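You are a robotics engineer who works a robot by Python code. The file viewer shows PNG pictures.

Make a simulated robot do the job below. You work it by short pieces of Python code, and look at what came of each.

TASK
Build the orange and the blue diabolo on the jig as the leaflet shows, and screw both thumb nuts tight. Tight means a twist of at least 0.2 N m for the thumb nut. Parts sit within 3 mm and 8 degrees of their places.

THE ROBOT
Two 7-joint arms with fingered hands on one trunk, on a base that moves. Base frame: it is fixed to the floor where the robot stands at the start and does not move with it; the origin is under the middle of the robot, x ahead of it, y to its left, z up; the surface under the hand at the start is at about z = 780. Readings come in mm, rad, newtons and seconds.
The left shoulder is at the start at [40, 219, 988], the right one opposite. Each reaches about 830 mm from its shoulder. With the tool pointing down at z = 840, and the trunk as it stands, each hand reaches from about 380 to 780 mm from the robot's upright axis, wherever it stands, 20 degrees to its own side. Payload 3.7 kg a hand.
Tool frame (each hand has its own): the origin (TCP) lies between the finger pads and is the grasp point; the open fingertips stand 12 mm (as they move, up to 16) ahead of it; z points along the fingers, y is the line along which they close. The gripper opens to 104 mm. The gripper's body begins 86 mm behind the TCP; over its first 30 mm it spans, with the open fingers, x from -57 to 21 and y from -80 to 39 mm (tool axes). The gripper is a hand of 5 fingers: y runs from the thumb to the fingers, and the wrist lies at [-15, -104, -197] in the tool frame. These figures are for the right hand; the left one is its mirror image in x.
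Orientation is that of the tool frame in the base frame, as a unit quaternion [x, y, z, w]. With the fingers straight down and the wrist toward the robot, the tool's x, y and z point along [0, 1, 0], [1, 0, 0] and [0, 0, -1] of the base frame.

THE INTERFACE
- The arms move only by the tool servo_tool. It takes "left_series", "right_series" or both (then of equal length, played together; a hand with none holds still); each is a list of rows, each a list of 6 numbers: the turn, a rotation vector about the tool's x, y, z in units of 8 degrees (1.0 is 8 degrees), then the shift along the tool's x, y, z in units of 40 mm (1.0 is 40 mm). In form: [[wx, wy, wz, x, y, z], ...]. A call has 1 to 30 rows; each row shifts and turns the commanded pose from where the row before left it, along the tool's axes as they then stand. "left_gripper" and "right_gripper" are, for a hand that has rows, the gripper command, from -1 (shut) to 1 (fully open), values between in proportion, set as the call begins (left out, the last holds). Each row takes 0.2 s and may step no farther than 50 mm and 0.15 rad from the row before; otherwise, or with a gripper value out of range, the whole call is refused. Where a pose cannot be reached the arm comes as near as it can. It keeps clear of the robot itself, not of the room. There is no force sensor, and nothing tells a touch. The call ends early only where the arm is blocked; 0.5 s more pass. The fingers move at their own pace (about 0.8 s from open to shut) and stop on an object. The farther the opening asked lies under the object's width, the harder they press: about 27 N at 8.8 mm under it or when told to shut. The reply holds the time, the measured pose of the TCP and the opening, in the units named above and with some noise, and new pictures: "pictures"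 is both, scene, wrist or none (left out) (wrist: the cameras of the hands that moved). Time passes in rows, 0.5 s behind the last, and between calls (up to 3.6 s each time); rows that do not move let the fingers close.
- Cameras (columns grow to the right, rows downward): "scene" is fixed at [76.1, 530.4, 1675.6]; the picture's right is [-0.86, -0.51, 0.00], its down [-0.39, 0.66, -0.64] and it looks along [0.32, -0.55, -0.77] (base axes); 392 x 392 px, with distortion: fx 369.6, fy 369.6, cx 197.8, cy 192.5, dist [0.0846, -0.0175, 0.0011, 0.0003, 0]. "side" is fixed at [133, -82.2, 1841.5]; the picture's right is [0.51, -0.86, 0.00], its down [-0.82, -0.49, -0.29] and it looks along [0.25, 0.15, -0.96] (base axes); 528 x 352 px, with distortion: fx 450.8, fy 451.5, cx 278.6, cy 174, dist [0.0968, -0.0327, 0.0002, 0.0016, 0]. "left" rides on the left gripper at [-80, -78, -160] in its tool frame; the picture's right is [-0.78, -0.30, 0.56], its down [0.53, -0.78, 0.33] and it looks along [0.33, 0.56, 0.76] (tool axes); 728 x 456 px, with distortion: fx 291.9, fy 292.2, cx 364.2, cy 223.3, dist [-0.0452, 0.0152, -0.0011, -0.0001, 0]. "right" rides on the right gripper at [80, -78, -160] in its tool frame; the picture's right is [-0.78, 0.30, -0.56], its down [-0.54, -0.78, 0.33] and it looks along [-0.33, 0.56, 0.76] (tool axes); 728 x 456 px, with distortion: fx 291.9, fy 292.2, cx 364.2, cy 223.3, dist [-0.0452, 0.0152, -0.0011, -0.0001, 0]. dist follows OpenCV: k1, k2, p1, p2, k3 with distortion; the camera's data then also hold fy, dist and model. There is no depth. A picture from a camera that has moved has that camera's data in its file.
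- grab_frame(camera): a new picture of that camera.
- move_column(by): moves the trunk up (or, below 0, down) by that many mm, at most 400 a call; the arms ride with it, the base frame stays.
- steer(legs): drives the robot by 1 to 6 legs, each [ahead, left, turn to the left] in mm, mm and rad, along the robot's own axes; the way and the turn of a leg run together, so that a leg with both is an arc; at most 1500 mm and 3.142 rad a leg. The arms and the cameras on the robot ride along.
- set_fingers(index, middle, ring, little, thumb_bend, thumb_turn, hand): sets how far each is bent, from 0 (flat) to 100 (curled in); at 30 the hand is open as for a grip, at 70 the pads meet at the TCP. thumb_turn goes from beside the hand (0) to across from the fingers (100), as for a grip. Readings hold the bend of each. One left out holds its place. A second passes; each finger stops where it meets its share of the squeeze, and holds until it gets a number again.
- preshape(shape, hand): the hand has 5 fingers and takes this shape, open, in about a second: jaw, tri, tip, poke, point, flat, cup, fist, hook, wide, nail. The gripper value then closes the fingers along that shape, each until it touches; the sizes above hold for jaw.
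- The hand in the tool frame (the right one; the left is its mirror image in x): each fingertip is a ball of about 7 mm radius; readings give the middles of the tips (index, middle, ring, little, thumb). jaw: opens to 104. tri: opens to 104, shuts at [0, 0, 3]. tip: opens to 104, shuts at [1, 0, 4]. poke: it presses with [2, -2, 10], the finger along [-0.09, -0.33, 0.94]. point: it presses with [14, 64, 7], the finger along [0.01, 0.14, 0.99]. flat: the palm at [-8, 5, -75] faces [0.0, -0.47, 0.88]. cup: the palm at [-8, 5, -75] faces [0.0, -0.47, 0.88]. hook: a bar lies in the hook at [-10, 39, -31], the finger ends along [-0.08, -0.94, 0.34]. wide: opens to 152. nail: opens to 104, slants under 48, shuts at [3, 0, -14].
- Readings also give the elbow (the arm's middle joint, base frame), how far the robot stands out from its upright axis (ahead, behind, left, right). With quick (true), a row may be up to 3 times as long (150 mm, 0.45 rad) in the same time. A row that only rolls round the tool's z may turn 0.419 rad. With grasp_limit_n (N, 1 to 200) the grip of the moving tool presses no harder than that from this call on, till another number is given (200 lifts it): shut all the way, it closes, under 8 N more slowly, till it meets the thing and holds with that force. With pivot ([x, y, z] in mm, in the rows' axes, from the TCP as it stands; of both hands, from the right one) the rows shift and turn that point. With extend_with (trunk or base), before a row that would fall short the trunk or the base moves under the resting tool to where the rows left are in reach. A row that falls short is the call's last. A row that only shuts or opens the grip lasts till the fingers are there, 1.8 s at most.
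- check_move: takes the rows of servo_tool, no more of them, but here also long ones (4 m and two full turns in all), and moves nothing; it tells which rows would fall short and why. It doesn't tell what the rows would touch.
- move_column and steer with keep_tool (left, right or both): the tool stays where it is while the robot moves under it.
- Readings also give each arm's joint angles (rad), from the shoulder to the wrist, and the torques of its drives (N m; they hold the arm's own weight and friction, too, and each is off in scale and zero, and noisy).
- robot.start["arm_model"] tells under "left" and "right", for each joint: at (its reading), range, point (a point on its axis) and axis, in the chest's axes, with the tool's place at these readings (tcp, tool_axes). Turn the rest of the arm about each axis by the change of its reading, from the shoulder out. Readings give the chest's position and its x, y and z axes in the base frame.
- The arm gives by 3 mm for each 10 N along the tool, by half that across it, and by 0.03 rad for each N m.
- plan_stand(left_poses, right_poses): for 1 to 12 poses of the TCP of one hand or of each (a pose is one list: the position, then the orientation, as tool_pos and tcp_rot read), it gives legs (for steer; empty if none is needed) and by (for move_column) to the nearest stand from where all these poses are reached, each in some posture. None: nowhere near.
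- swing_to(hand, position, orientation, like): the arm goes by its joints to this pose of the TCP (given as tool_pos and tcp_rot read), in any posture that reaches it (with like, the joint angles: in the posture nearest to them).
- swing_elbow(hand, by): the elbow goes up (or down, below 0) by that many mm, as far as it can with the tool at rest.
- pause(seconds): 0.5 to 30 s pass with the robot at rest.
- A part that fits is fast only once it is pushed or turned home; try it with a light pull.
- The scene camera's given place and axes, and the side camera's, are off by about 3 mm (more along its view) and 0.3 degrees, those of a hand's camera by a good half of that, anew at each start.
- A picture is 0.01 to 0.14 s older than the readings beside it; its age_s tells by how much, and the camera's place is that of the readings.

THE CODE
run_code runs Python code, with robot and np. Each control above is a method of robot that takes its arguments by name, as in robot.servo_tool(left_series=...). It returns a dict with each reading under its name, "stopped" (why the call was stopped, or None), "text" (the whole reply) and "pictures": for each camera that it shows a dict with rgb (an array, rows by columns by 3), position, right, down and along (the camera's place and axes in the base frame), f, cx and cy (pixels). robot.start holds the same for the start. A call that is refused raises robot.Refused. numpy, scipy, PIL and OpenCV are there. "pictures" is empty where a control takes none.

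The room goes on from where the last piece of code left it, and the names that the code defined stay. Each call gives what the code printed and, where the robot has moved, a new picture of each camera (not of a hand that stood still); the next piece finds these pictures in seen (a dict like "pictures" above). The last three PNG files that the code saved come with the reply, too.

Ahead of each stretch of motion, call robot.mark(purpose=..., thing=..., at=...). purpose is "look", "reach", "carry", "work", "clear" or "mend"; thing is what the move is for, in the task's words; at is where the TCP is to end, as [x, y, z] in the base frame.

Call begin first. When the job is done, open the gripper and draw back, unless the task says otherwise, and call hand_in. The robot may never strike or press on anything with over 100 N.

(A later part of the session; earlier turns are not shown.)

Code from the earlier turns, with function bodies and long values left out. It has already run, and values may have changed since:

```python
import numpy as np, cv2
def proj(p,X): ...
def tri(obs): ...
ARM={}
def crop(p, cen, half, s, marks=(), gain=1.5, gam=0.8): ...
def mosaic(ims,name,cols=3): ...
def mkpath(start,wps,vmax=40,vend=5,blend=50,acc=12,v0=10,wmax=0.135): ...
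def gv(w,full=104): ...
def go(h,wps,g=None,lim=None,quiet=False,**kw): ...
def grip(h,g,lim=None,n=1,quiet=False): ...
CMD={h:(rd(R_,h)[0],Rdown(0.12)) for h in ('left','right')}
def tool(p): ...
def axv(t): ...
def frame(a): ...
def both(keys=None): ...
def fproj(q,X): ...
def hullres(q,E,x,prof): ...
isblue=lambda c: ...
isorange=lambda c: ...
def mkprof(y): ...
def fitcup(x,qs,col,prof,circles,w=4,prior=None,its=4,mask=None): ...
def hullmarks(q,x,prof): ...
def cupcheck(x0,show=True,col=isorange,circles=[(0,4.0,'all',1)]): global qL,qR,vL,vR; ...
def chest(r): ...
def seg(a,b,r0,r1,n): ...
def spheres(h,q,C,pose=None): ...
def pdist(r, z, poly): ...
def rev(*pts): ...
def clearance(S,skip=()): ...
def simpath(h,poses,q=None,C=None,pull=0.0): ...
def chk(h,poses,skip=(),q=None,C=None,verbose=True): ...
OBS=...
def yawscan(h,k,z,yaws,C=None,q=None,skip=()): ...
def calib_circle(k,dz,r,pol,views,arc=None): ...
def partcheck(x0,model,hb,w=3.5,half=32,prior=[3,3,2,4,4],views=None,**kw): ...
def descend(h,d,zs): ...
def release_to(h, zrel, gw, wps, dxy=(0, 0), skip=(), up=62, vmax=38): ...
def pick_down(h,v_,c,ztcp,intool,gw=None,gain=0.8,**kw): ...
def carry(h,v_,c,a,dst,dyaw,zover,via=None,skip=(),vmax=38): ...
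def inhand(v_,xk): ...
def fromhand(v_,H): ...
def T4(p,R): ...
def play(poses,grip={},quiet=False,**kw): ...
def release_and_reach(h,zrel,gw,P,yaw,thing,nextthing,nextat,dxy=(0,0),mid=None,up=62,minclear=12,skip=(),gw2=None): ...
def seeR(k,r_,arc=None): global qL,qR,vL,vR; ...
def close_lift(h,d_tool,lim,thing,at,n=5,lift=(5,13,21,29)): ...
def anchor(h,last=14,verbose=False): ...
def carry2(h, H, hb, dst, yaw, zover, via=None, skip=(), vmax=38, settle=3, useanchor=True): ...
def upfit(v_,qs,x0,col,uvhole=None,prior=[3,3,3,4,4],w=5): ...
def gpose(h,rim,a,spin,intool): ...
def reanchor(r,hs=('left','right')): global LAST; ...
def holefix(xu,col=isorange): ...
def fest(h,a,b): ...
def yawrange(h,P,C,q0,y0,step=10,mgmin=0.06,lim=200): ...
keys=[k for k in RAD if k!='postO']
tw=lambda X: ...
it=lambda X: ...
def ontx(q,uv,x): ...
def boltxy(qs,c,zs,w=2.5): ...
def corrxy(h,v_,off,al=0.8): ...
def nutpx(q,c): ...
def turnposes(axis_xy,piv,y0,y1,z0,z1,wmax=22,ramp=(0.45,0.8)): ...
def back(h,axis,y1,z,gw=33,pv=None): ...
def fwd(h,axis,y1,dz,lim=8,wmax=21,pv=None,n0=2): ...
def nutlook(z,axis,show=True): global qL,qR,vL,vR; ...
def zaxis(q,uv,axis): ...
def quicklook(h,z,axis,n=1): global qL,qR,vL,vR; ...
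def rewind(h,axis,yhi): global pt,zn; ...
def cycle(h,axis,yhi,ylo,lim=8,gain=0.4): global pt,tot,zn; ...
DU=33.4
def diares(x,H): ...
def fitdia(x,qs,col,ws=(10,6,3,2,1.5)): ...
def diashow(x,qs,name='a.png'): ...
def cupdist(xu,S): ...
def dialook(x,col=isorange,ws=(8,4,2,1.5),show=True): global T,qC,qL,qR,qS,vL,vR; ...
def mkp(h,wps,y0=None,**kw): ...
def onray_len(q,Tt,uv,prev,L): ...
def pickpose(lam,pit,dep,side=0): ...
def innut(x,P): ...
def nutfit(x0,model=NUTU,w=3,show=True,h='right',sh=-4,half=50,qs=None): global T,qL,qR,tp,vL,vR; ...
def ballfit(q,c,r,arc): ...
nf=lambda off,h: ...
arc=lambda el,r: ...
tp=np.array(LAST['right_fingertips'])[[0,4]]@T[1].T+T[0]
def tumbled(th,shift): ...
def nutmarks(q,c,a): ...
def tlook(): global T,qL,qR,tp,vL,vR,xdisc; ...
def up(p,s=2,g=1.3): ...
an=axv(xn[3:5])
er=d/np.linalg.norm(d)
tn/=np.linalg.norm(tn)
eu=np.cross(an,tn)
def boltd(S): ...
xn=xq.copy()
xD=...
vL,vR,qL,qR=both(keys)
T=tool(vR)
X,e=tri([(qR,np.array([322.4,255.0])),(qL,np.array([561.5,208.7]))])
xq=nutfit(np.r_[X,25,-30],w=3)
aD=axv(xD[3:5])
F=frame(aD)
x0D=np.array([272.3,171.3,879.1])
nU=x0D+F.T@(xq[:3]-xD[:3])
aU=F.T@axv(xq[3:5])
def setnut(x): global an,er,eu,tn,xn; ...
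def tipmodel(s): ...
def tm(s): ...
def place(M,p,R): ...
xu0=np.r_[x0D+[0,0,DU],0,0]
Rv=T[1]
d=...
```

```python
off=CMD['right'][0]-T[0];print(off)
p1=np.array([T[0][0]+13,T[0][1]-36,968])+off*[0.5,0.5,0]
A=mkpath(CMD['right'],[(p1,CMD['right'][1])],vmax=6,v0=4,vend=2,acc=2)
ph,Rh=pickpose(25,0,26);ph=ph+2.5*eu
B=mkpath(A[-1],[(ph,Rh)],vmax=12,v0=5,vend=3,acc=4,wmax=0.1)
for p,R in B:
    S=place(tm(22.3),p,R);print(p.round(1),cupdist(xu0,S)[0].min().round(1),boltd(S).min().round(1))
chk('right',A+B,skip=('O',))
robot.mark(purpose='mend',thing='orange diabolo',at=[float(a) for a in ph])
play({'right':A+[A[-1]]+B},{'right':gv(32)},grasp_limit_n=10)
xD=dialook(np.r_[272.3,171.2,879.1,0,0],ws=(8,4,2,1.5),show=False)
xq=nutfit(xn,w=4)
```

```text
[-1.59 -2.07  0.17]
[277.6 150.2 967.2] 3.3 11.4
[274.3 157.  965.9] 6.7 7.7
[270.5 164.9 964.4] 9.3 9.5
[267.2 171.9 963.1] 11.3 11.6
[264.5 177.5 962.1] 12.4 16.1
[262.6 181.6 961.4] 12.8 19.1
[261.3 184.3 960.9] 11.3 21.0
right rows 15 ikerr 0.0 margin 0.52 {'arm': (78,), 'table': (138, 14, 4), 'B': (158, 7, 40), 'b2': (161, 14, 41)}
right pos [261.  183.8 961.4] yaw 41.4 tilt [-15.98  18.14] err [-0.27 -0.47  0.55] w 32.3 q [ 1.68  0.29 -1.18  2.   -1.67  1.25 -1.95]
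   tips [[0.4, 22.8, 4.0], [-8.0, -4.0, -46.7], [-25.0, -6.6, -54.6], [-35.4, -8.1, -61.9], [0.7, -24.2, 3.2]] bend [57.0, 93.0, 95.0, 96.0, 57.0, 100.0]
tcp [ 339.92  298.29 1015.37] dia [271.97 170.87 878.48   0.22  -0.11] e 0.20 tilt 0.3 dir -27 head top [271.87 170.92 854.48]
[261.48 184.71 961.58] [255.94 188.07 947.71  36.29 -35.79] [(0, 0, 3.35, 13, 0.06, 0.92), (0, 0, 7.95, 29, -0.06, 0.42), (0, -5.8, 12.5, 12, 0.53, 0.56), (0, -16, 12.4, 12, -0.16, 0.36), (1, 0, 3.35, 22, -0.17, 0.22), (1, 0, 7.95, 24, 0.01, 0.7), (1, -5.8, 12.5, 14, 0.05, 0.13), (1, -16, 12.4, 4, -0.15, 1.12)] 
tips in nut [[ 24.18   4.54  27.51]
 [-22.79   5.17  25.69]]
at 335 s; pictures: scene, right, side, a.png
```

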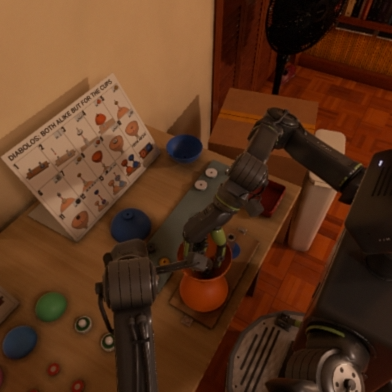

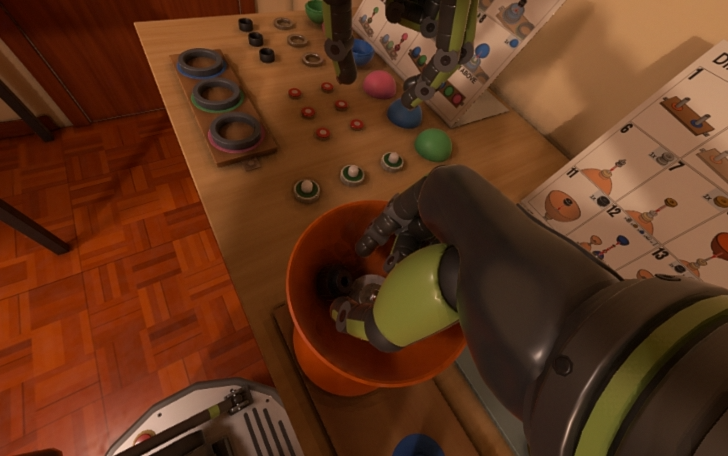

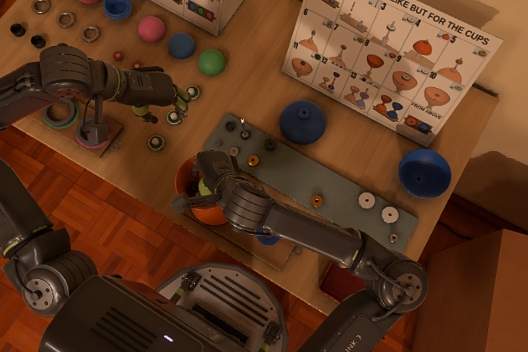

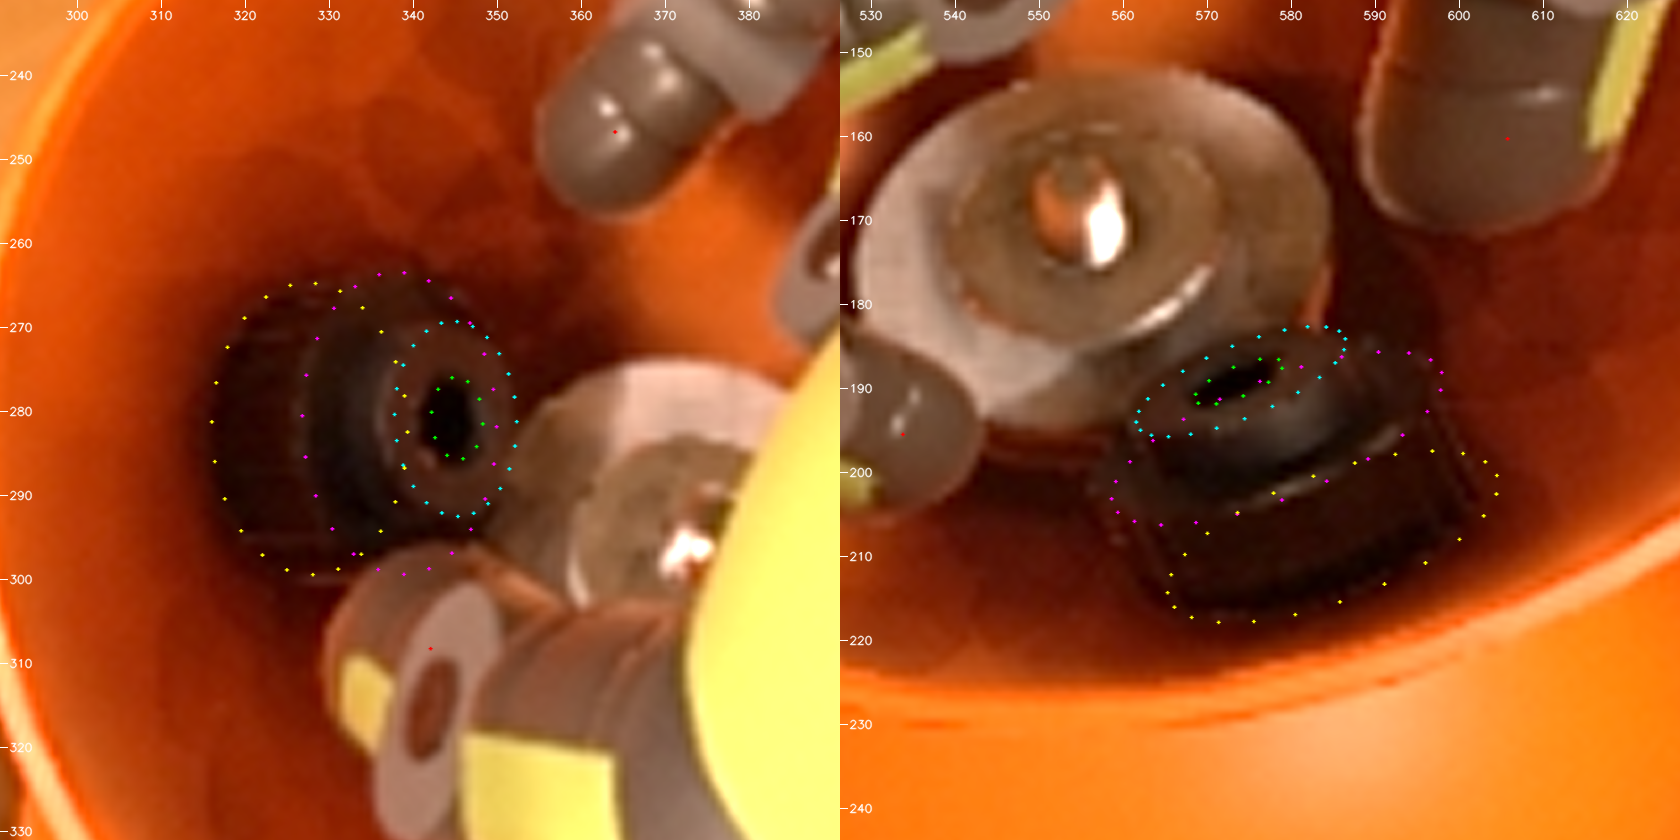

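```python
setnut(np.r_[255.9,188.0,947.9,34,-34.5])
p,R=pickpose(27,0,15.6);p=p+3.0*eu
S=place(tm(23.3),p,R);xu0=np.r_[272.2,171.0,912.4,0,0];dd=cupdist(xu0,S)[0];print(p,dd[:4].round(1),dd[4:8].min(),dd[8:].min())
print('nails in nut',innut(xn,place(tm(16.5),p,R)[:4,:3]))
Rc=R@T[1].T@CMD['right'][1];pc=CMD['right'][0]+(p-T[0])
robot.mark(purpose='mend',thing='thumb nut',at=[float(a) for a in p])
go('right',[(pc,Rc)],vmax=4,v0=3,vend=1.5,acc=1.5)
xq=nutfit(xn,w=3)
print(innut(xn,tp));xD=dialook(xD,ws=(3,2,1.5),show=False)
```

```text
[256.22 189.1  952.83] [2.4 0.8 4.4 2.8] 14.124304291530056 2.7218534236663725
nails in nut [[-12.     4.84   4.64]
 [ 13.     4.62   3.56]
 [-12.    -4.73   7.55]
 [ 13.    -4.95   6.47]]
right pos [256.7 185.8 950. ] yaw 44.6 tilt [-18.36  18.44] err [ 0.68 -2.85 -2.11] w 32.3 q [ 1.63  0.3  -1.18  2.   -1.66  1.2  -2.01]
   tips [[0.4, 22.8, 4.0], [-8.0, -4.0, -46.7], [-25.0, -6.6, -54.6], [-35.4, -8.1, -61.9], [0.7, -24.2, 3.2]] bend [57.0, 93.0, 95.0, 96.0, 57.0, 100.0]
[257.88 189.27 951.31] [255.96 189.13 949.41  29.38 -32.97] [(0, 0, 3.35, 23, -0.1, 0.31), (0, 0, 7.95, 32, -0.04, 0.2), (0, -5.8, 12.5, 10, 0.34, 0.44), (0, -16, 12.4, 10, 0.08, 0.18), (1, 0, 3.35, 22, -0.01, 0.36), (1, 0, 7.95, 27, -0.29, 0.4), (1, -5.8, 12.5, 12, 0.7, 0.7), (1, -16, 12.4, 5, -0.81, 0.81)] 
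tips in nut [[ 24.17  -0.26  13.26]
 [-22.76   0.21  15.93]]
[[ 25.09   1.24  14.8 ]
 [-21.9    1.76  15.57]]
tcp [ 340.01  298.23 1015.32] dia [272.06 171.77 879.85   0.2    0.18] e 0.22 tilt 0.3 dir 42 head top [271.97 171.7  855.85]
at 337 s; pictures: scene, right, side, a.png
```

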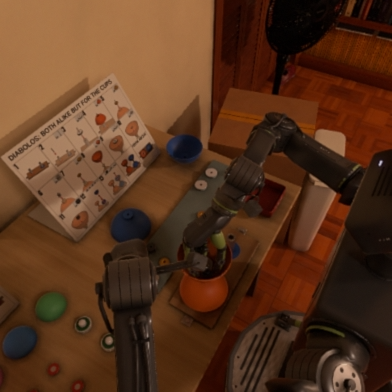

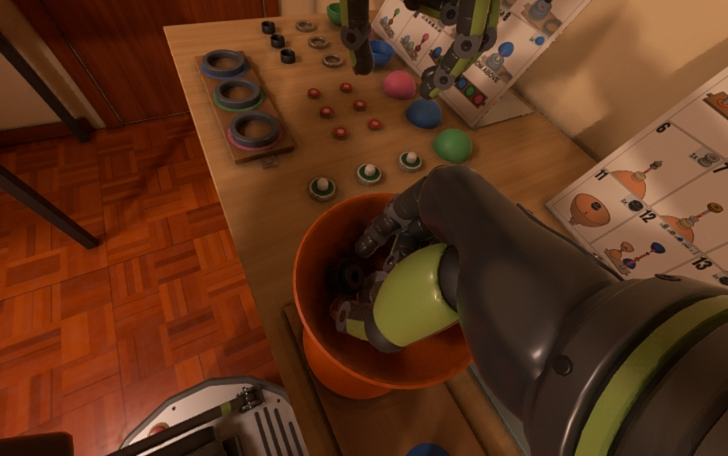

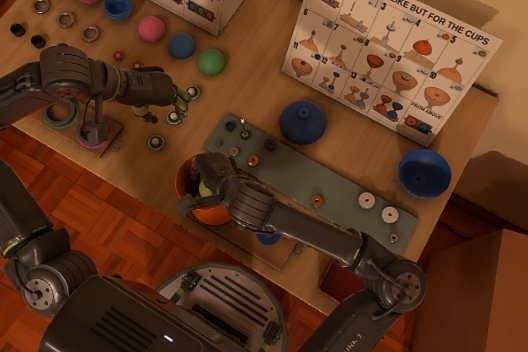

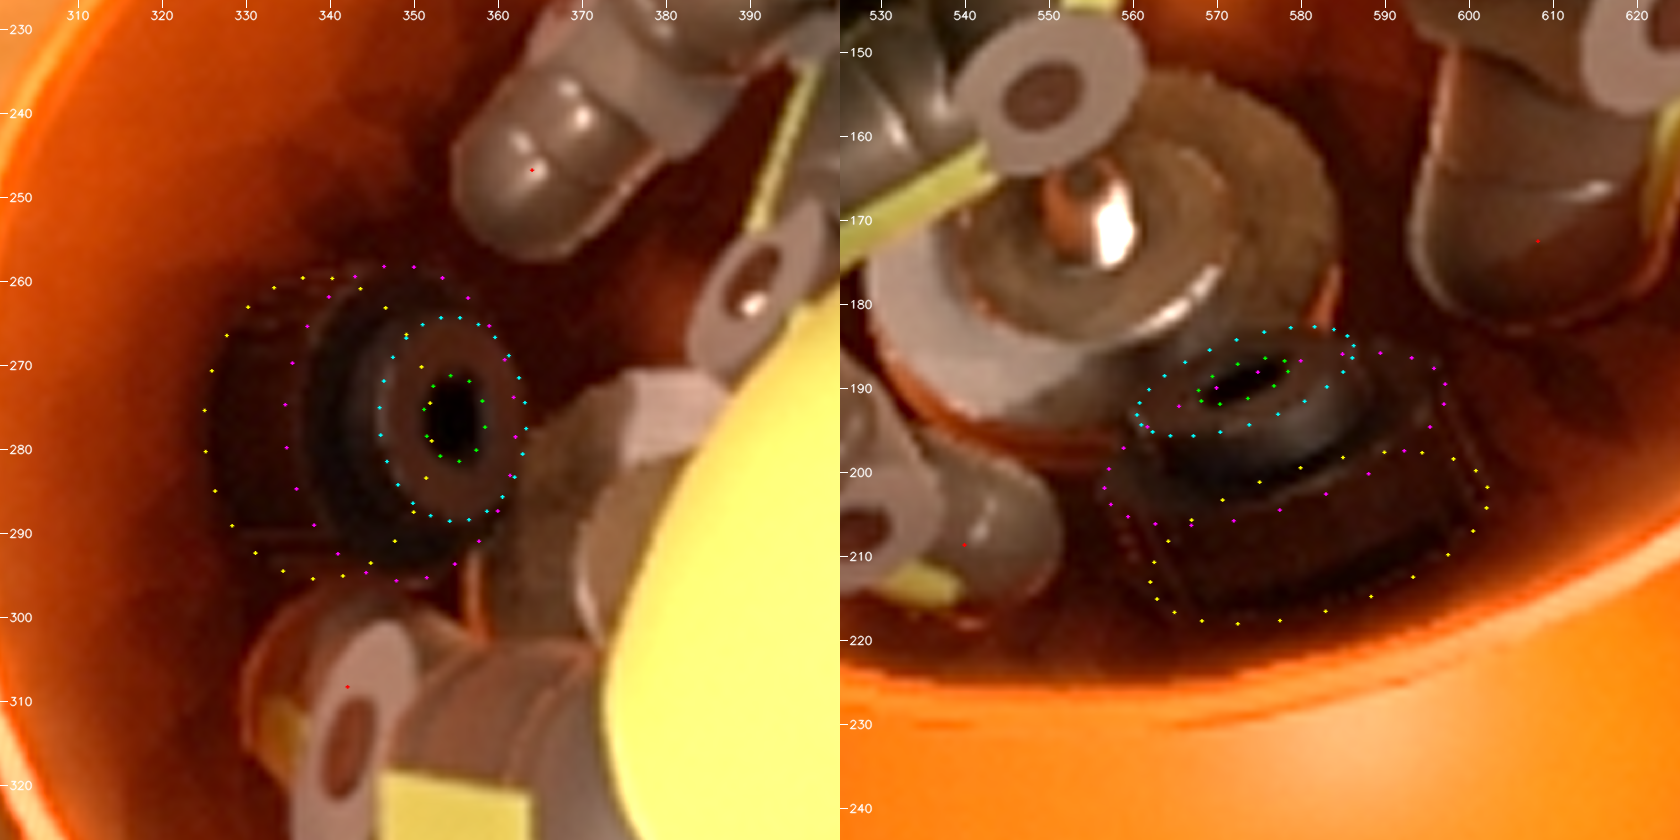

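```python
go('right',[(CMD['right'][0]+2.5*eu-0.9*tn+0.3*an,CMD['right'][1])],vmax=2,v0=2,vend=1.5)
xq=nutfit(xq,w=2.5)
print(innut(xn,tp));print('hub in tool',T[1].T@(xq[:3]-T[0]),T[1].T@axv(xq[3:5]));xD=dialook(xD,ws=(3,2,1.5),show=False)
```

```text
right pos [255.3 188.2 953.5] yaw 44.6 tilt [-18.36  18.44] err [ 1.04 -0.96 -0.56] w 32.3 q [ 1.63  0.3  -1.17  2.   -1.65  1.21 -2.  ]
   tips [[0.4, 22.8, 4.0], [-8.0, -4.0, -46.7], [-25.0, -6.6, -54.6], [-35.4, -8.1, -61.9], [0.7, -24.2, 3.2]] bend [57.0, 93.0, 95.0, 96.0, 57.0, 100.0]
[255.4  188.77 954.07] [255.37 188.41 948.71  39.72 -38.15] [(0, 0, 3.35, 19, 0.61, 0.83), (0, 0, 7.95, 25, -0.05, 0.25), (0, -5.8, 12.5, 15, 0.15, 0.38), (0, -16, 12.4, 14, 0.1, 0.27), (1, 0, 3.35, 20, -0.46, 0.51), (1, 0, 7.95, 20, -0.16, 0.5), (1, -5.8, 12.5, 5, 0.98, 0.98), (1, -16, 12.4, 2, 0.1, 0.99)] 
tips in nut [[ 23.08   3.08  16.13]
 [-23.92   3.66  15.47]]
[[ 22.98   4.15  15.87]
 [-24.02   4.67  16.58]]
hub in tool [-2.65 -0.27  4.67] [-0.37  0.03 -0.93]
tcp [ 339.96  298.38 1015.56] dia [271.82 171.43 878.91   0.2   -0.13] e 0.19 tilt 0.2 dir -32 head top [271.73 171.48 854.91]
at 337 s; pictures: scene, side, a.png
```

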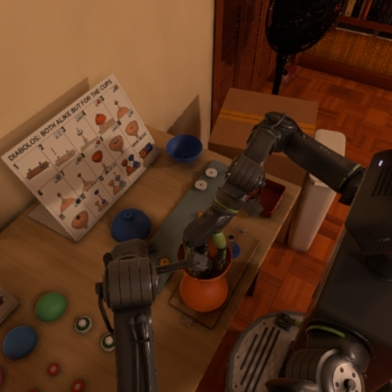

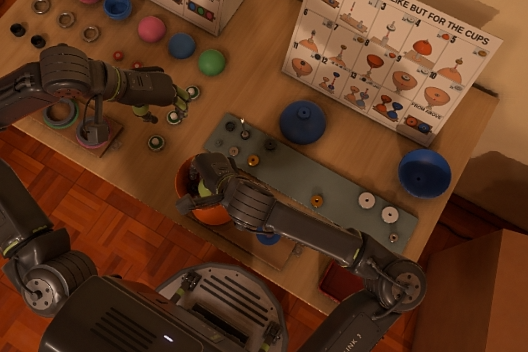

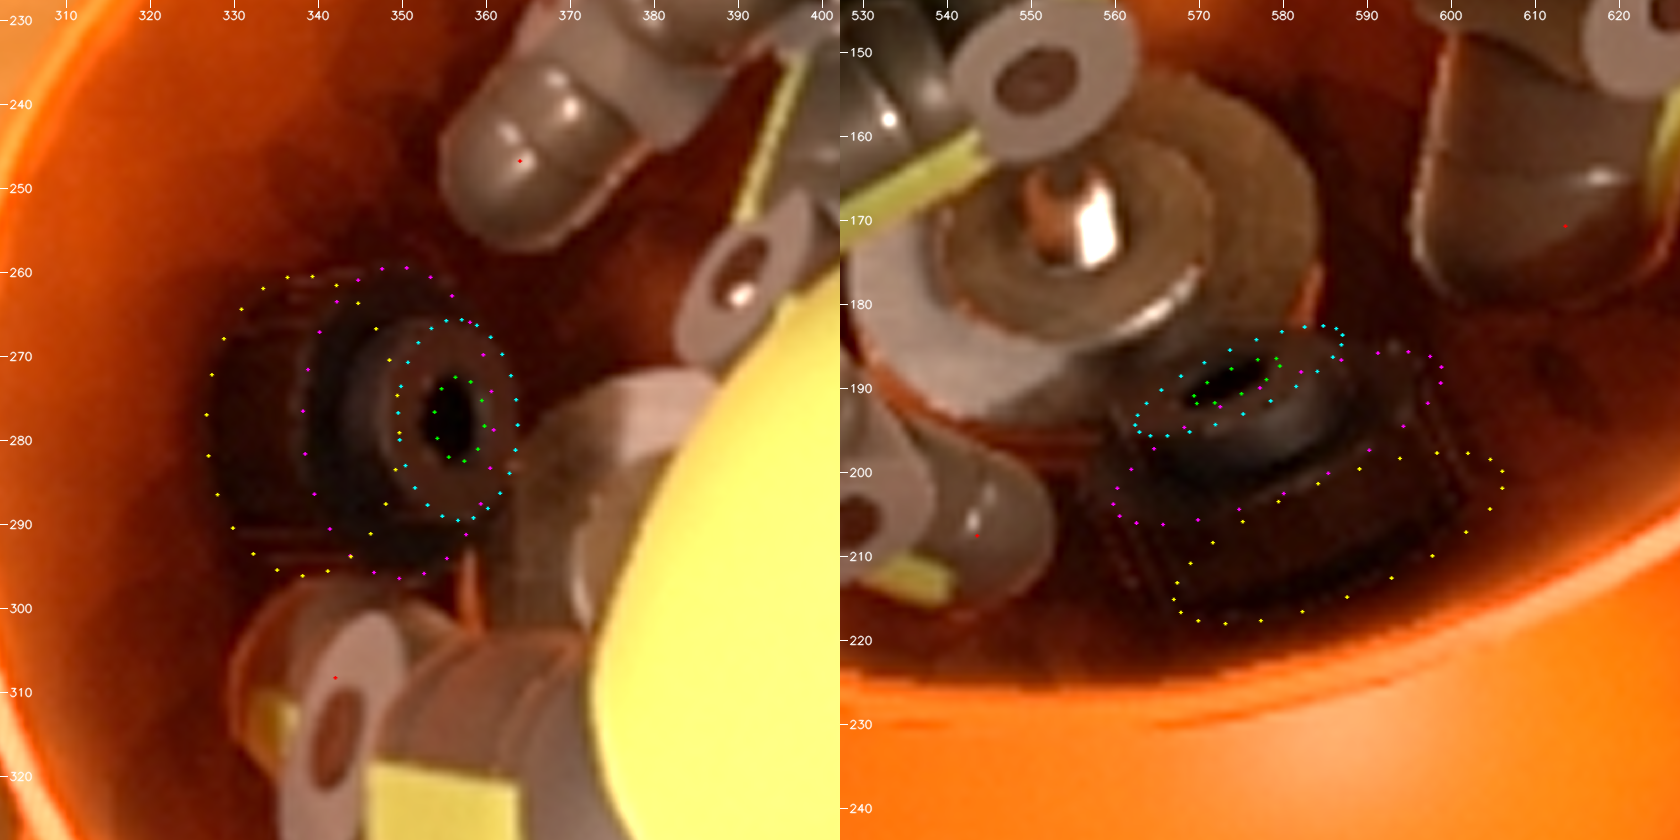

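```python
grip('right',gv(12),lim=5,n=6)
vL,vR,qL,qR=both(keys)
xq=nutfit(xq,w=3)
print('hub in tool',T[1].T@(xq[:3]-T[0]),T[1].T@axv(xq[3:5]));xD=dialook(xD,ws=(3,2,1.5),show=False)
```

```text
right pos [255.5 188.1 953.7] yaw 44.4 tilt [-18.34  18.48] err [ 1.24 -1.06 -0.36] w 10.8 q [ 1.63  0.3  -1.17  2.   -1.65  1.21 -2.  ]
   tips [[1.5, 12.7, 3.9], [-7.6, -3.9, -48.8], [-25.3, -7.5, -55.9], [-36.0, -8.2, -62.7], [-0.3, -13.6, 3.7]] bend [65.0, 94.0, 96.0, 97.0, 66.0, 100.0]
[255.61 188.71 954.06] [254.45 186.38 951.32  36.98 -21.77] [(0, 0, 3.35, 7, -0.04, 0.25), (0, 0, 7.95, 15, 0.05, 0.59), (0, -5.8, 12.5, 12, -0.09, 0.38), (0, -16, 12.4, 6, -0.22, 0.67), (1, 0, 3.35, 8, 0.11, 0.41), (1, 0, 7.95, 10, -0.0, 0.4), (1, -5.8, 12.5, 6, -0.01, 0.33)] 
tips in nut [[ 15.36   3.03  16.47]
 [-10.54   1.32  11.9 ]]
hub in tool [-2.   -2.46  2.06] [-0.21  0.2  -0.96]
tcp [ 339.97  298.42 1015.45] dia [271.95 171.9  877.56  -0.15   1.51] e 0.18 tilt 1.5 dir 96 head top [272.01 171.27 853.57]
at 340 s; pictures: scene, right, side, a.png
```

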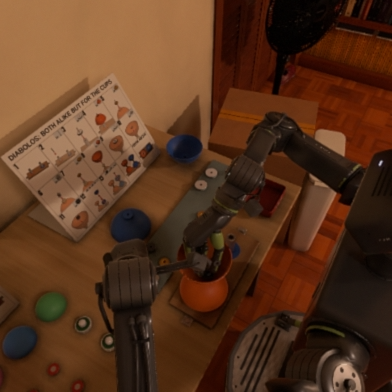

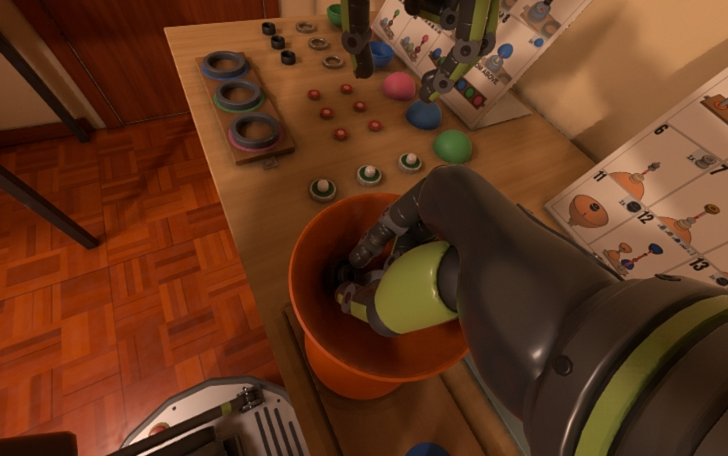

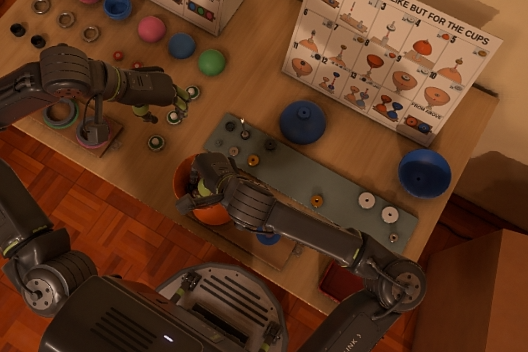

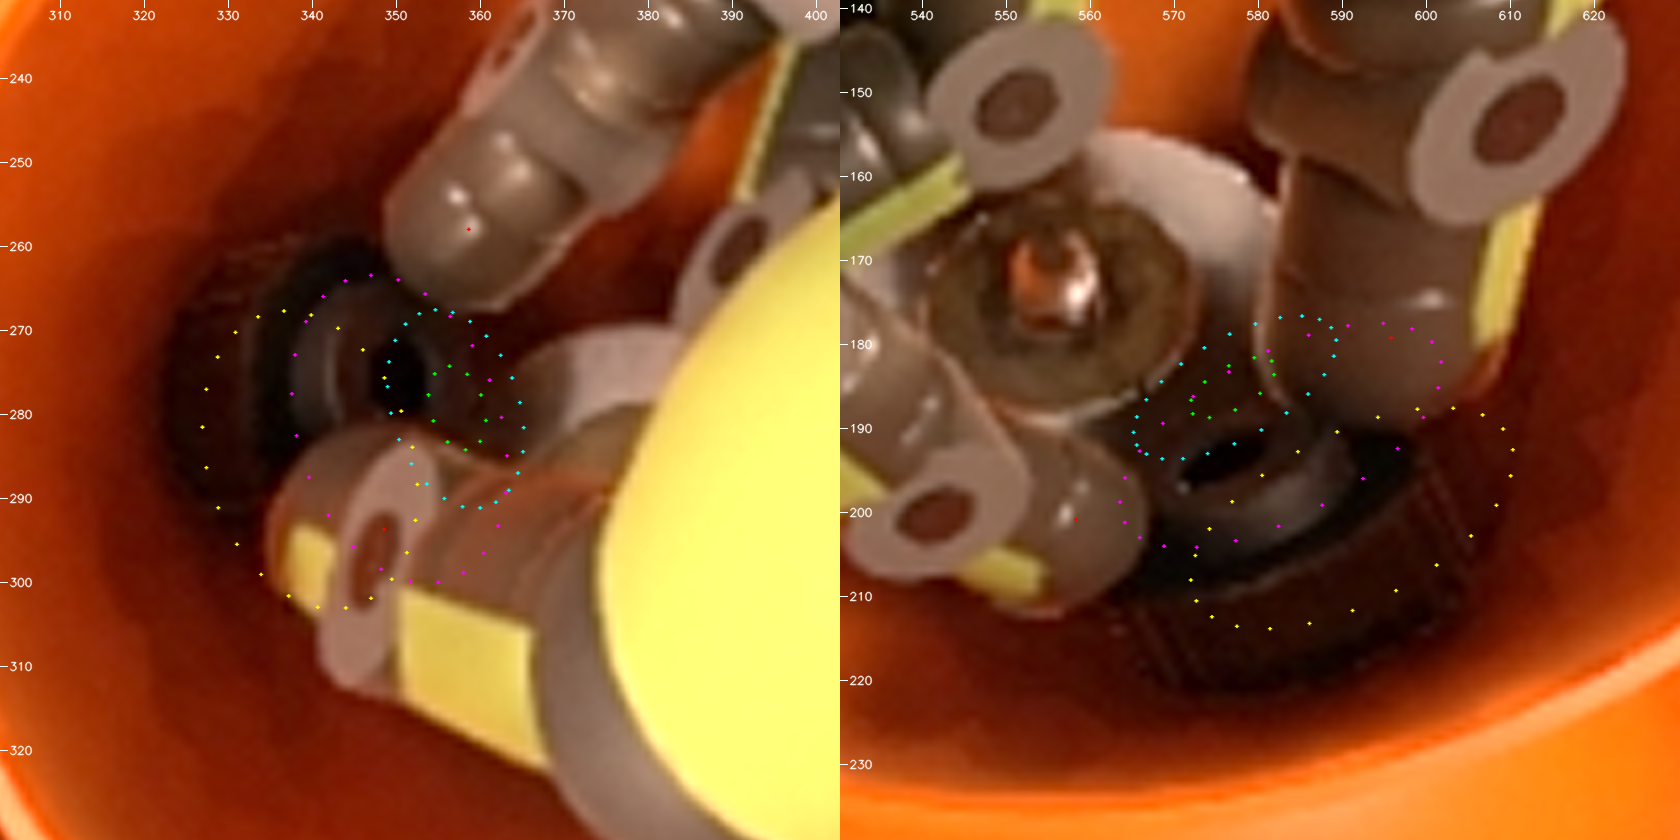

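```python
X,e=tri([(qR,np.array([350.3,275.3])),(qL,np.array([575.8,194]))]);print(X,e)
xq=nutfit(np.r_[X,31,-31],w=2,half=36)
print('hub in tool',T[1].T@(xq[:3]-T[0]),T[1].T@axv(xq[3:5]));xD=dialook(xD,ws=(3,2,1.5),show=False)
print(robot.start.keys())
print(robot.start['text'][:3000])
```

```text
[253.31 191.77 947.57] [ 1.07 -0.26  0.85  0.55]
[255.61 188.71 954.06] [252.85 190.76 947.23  37.3  -36.42] [(0, 0, 3.35, 15, 0.44, 0.68), (0, 0, 7.95, 17, -0.63, 0.63), (0, -5.8, 12.5, 16, 0.15, 0.42), (0, -16, 12.4, 11, 0.03, 0.23), (1, 0, 3.35, 12, 0.07, 0.51), (1, 0, 7.95, 20, 0.2, 0.56), (1, -5.8, 12.5, 4, 0.98, 0.98), (1, -16, 12.4, 13, -0.2, 0.9)] 
tips in nut [[ 13.17   2.73  19.21]
 [-13.14   1.11  19.54]]
hub in tool [-0.07 -0.52  7.62] [-0.34  0.02 -0.94]
tcp [ 340.04  298.23 1015.36] dia [271.9  171.87 877.59  -0.15   1.51] e 0.18 tilt 1.5 dir 96 head top [271.96 171.23 853.6 ]
dict_keys(['stopped', 'text', 'time_s', 'left_tool_pos', 'left_tcp_rot', 'left_width', 'left_shape', 'left_bend', 'left_fingertips', 'left_joint angles', 'left_joint torques', 'left_elbow', 'right_tool_pos', 'right_tcp_rot', 'right_width', 'right_shape', 'right_bend', 'right_fingertips', 'right_joint angles', 'right_joint torques', 'right_elbow', 'trunk travel left (down, up)', 'robot x, y, heading', 'stands out', 'chest position', 'chest axes', 'pictures', 'arm_model'])
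time_s: 0.0
left_tool_pos: [478.6, 345.6, 1059.0]
left_tcp_rot: [0.707, 0.707, -0.001, 0.0]
left_width: 103.7
left_shape: jaw
left_bend: [30.0, 30.0, 30.0, 30.0, 30.0, 97.0]
left_fingertips: [[-6.1, 58.3, 3.1], [11.3, 58.8, 4.3], [28.1, 60.1, 0.3], [42.7, 56.7, -19.5], [-0.5, -58.7, 2.6]]
left_joint angles: [1.613, 0.904, -0.621, 1.618, 1.196, -2.011, 0.456]
left_joint torques: [12.11, 0.78, 3.73, 0.96, -0.31, 0.82, 0.1]
left_elbow: [242.7, 462.0, 1012.0]
right_tool_pos: [479.3, -166.3, 1098.9]
right_tcp_rot: [0.707, 0.707, -0.001, 0.0]
right_width: 103.6
right_shape: jaw
right_bend: [30.0, 30.0, 30.0, 30.0, 30.0, 97.0]
right_fingertips: [[5.8, 58.5, 2.4], [-11.2, 58.8, 4.1], [-28.0, 58.1, 0.3], [-42.0, 57.1, -18.9], [-0.6, -59.5, 1.9]]
right_joint angles: [1.925, 0.576, -0.979, 1.59, -1.831, 1.991, -2.257]
right_joint torques: [14.13, -0.86, 4.75, -0.41, -0.51, -0.58, -0.06]
right_elbow: [292.7, -378.4, 1094.3]
trunk travel left (down, up): [-225.0, 246.0]
robot x, y, heading: [-0.4, -1.0, 0.0]
stands out: [556.0, 428.0, 539.0, 456.0]
chest position: [0.9, 0.2, 988.0]
chest axes: [[1.0, 0.0, -0.0015], [0.0, 1.0, -0.0007], [0.0015, 0.0007, 1.0]]
at 340 s; pictures: a.png
```

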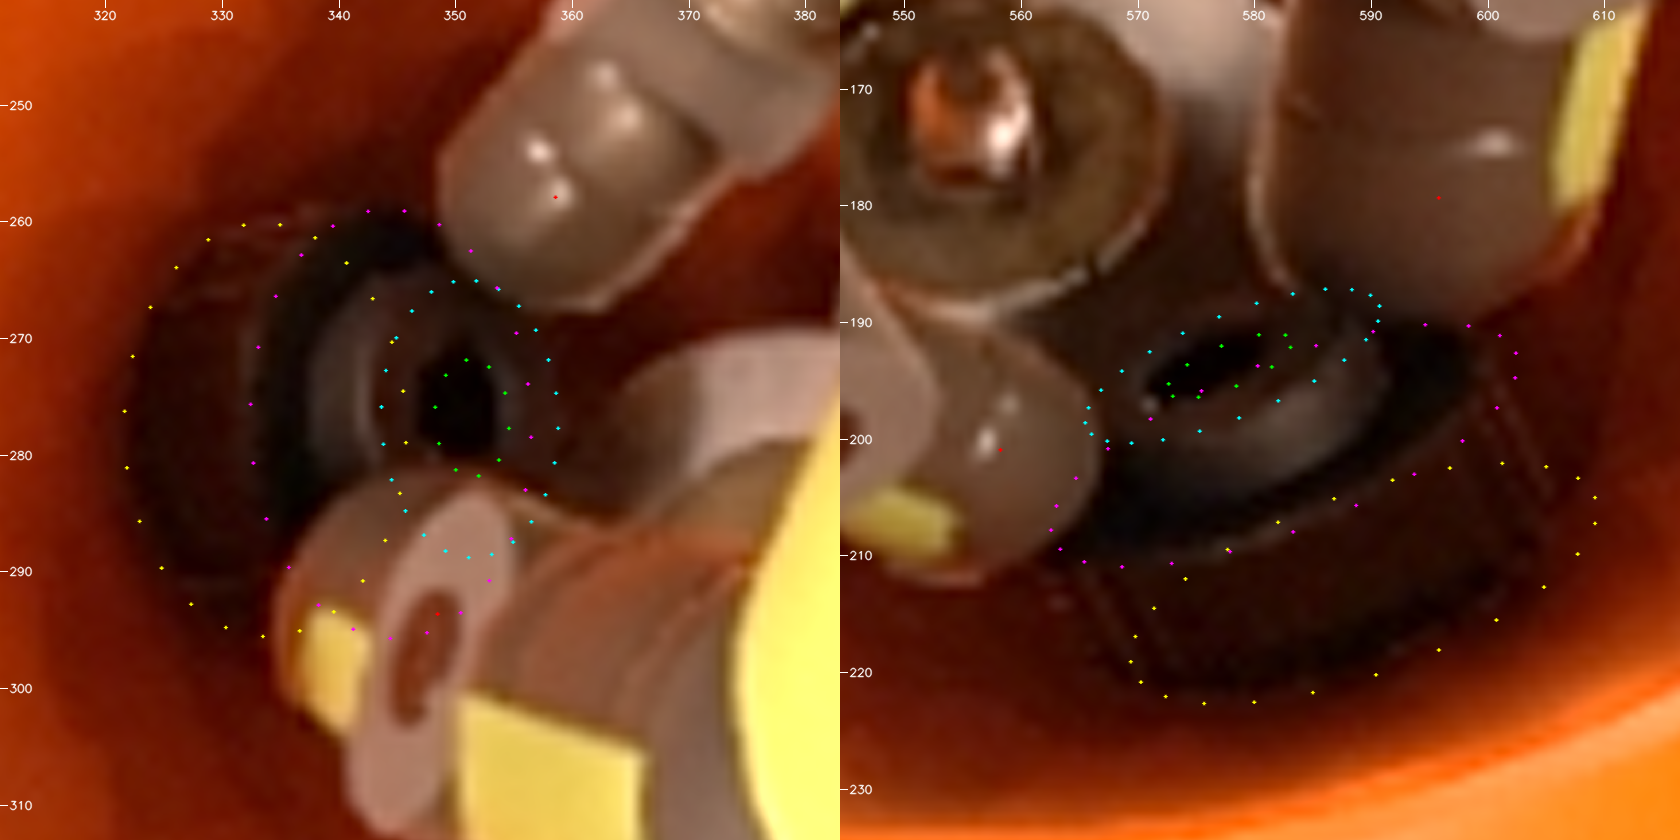

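```python
p0,R0c=CMD['right']
play({'right':[(p0+t*(10*an+2*eu),R0c) for t in(.12,.3,.5,.7,.88,1)]})
vL,vR,qL,qR=both(keys);T=tool(vR)
mosaic([crop(q,proj(q,xq[:3])[0],50,8.4,[],2.6) for q in(qR,qL)],'a.png')
```

```text
right pos [258.8 184.8 959.8] yaw 44.5 tilt [-18.41  18.58] err [ 0.69 -0.44 -2.85] w 11.1 q [ 1.64  0.3  -1.16  1.98 -1.63  1.22 -2.02]
   tips [[1.8, 14.3, 4.2], [-8.1, -3.4, -47.7], [-24.9, -6.4, -54.3], [-36.1, -8.4, -62.0], [-0.6, -14.6, 3.0]] bend [64.0, 93.0, 95.0, 96.0, 66.0, 100.0]
at 341 s; pictures: scene, right, side, a.png
```

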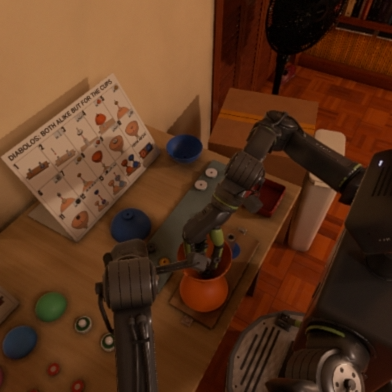

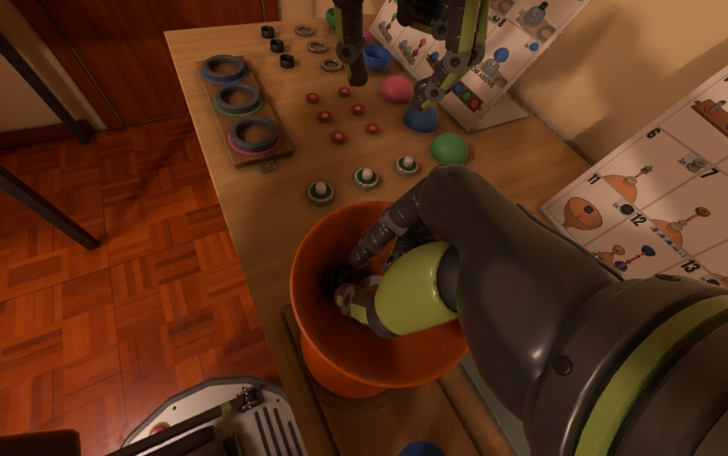

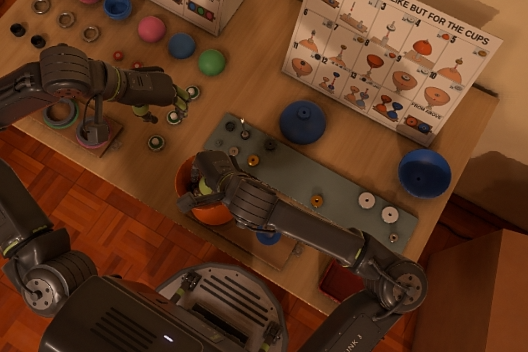

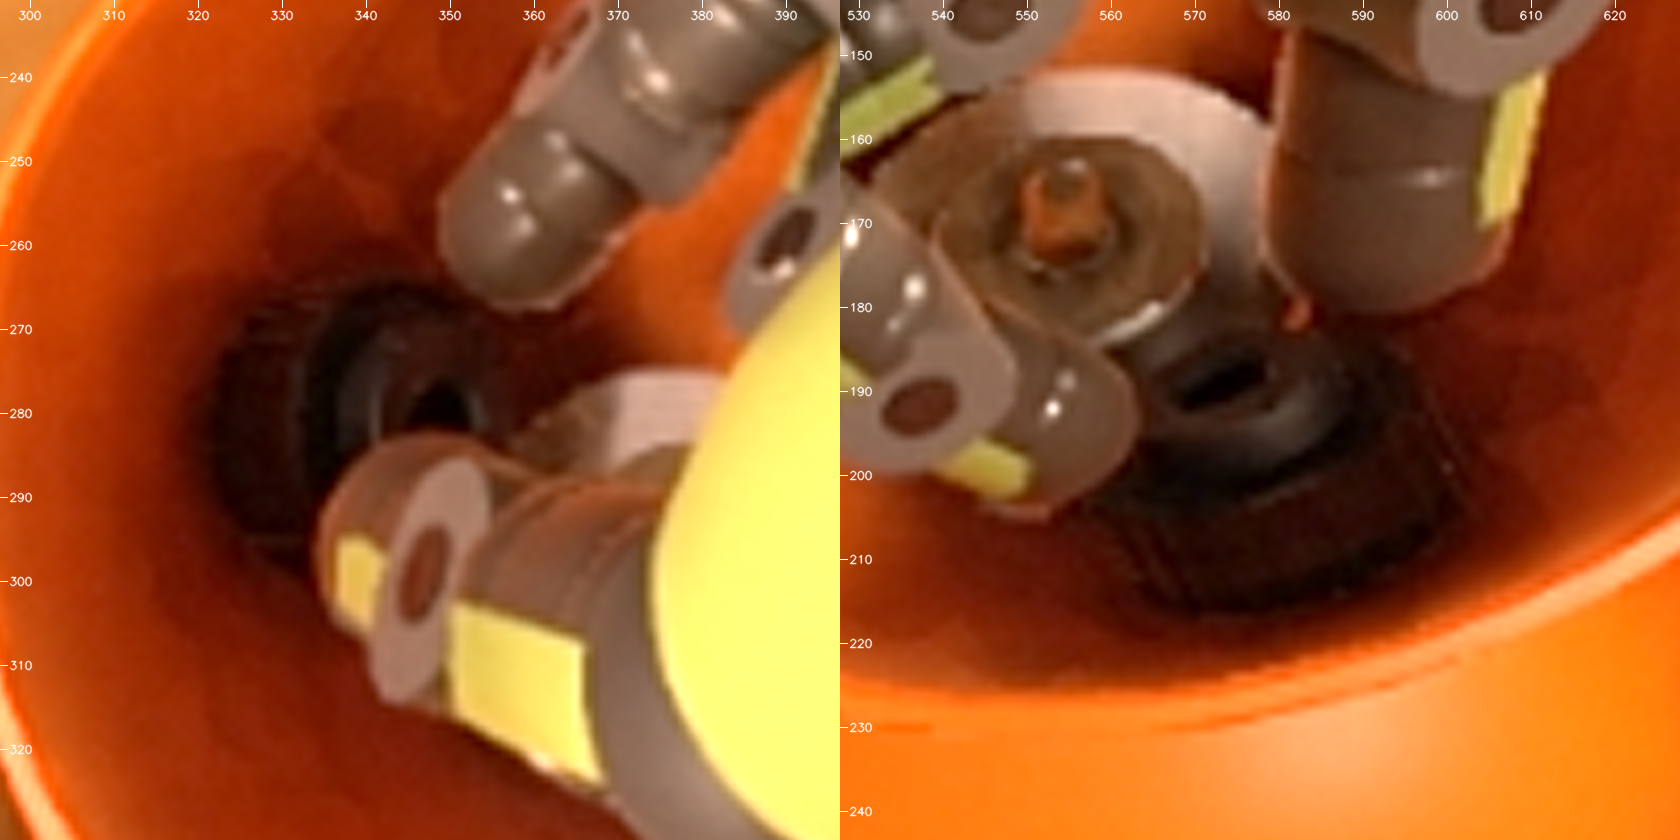

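```python
xq=nutfit(np.r_[255.6,188.2,948.3,34,-34.5],w=3,show=False)
setnut(np.r_[0.5*(xq[:3]+[255.7,188.3,948.4]),34,-34.5])
p,R=pickpose(33,0,17.5);p=p+1.0*eu
S=place(tm(21.3),p,R);dd=cupdist(xu0,S)[0];print(p,dd[:4].round(1),dd[4:8].min(),dd[8:].min())
Rc=R@T[1].T@CMD['right'][1];pc=CMD['right'][0]+0.6*(p-T[0])+0.4*(p+[-0.8,-0.5,0.6]-CMD['right'][0])
robot.mark(purpose='mend',thing='thumb nut',at=[float(a) for a in p])
P=mkpath(CMD['right'],[(pc,Rc)],vmax=4,v0=2,vend=1.5,acc=1.5,wmax=0.03)
play({'right':P},{'right':gv(28)},grasp_limit_n=10)
xq=nutfit(xn,w=3)
print(innut(xn,tp));print('hub in tool',T[1].T@(xq[:3]-T[0]))
```

```text
[257.99 187.36 961.95] [254.85 188.8  950.18  40.22 -36.32] [(0, 0, 3.35, 13, 0.08, 0.63), (0, 0, 7.95, 10, -0.38, 0.61), (0, -5.8, 12.5, 12, 0.08, 0.22), (0, -16, 12.4, 13, 0.02, 0.21), (1, 0, 3.35, 15, -0.13, 0.45), (1, 0, 7.95, 17, -0.16, 0.27), (1, -5.8, 12.5, 3, 0.3, 0.44), (1, -16, 12.4, 5, 1.0, 1.21)] 
tips in nut [[ 15.16   6.79  22.55]
 [-13.8    4.99  22.91]]
[257.75 187.45 953.99] [5.4 3.9 6.6 5. ] 8.257455405335161 5.782418574954933
right pos [257.8 185.9 952.8] yaw 44.5 tilt [-21.78  22.25] err [ 0.29 -0.08 -1.85] w 23.9 q [ 1.57  0.34 -1.15  2.01 -1.63  1.15 -2.02]
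   tips [[-0.2, 21.5, 4.0], [-8.1, -3.4, -47.7], [-24.9, -6.4, -54.3], [-36.1, -8.4, -62.0], [0.0, -22.1, 2.7]] bend [59.0, 93.0, 95.0, 96.0, 60.0, 100.0]
[258.1  186.77 952.82] [256.01 188.35 947.61  39.78 -34.04] [(0, 0, 3.35, 6, 0.04, 0.38), (0, 0, 7.95, 17, -0.2, 0.26), (0, -5.8, 12.5, 4, -0.0, 0.15), (0, -16, 12.4, 9, 0.88, 0.88), (1, 0, 3.35, 5, 0.28, 0.28), (1, 0, 7.95, 11, 0.17, 0.63), (1, -5.8, 12.5, 3, 0.05, 0.35), (1, -16, 12.4, 13, -0.02, 0.39)] 
tips in nut [[ 21.69   0.94  19.43]
 [-21.87   1.29  17.03]]
[[ 22.28  -0.77  16.91]
 [-21.32  -0.48  18.14]]
hub in tool [-0.65 -0.4   5.78]
at 343 s; pictures: scene, right, side, a.png
```

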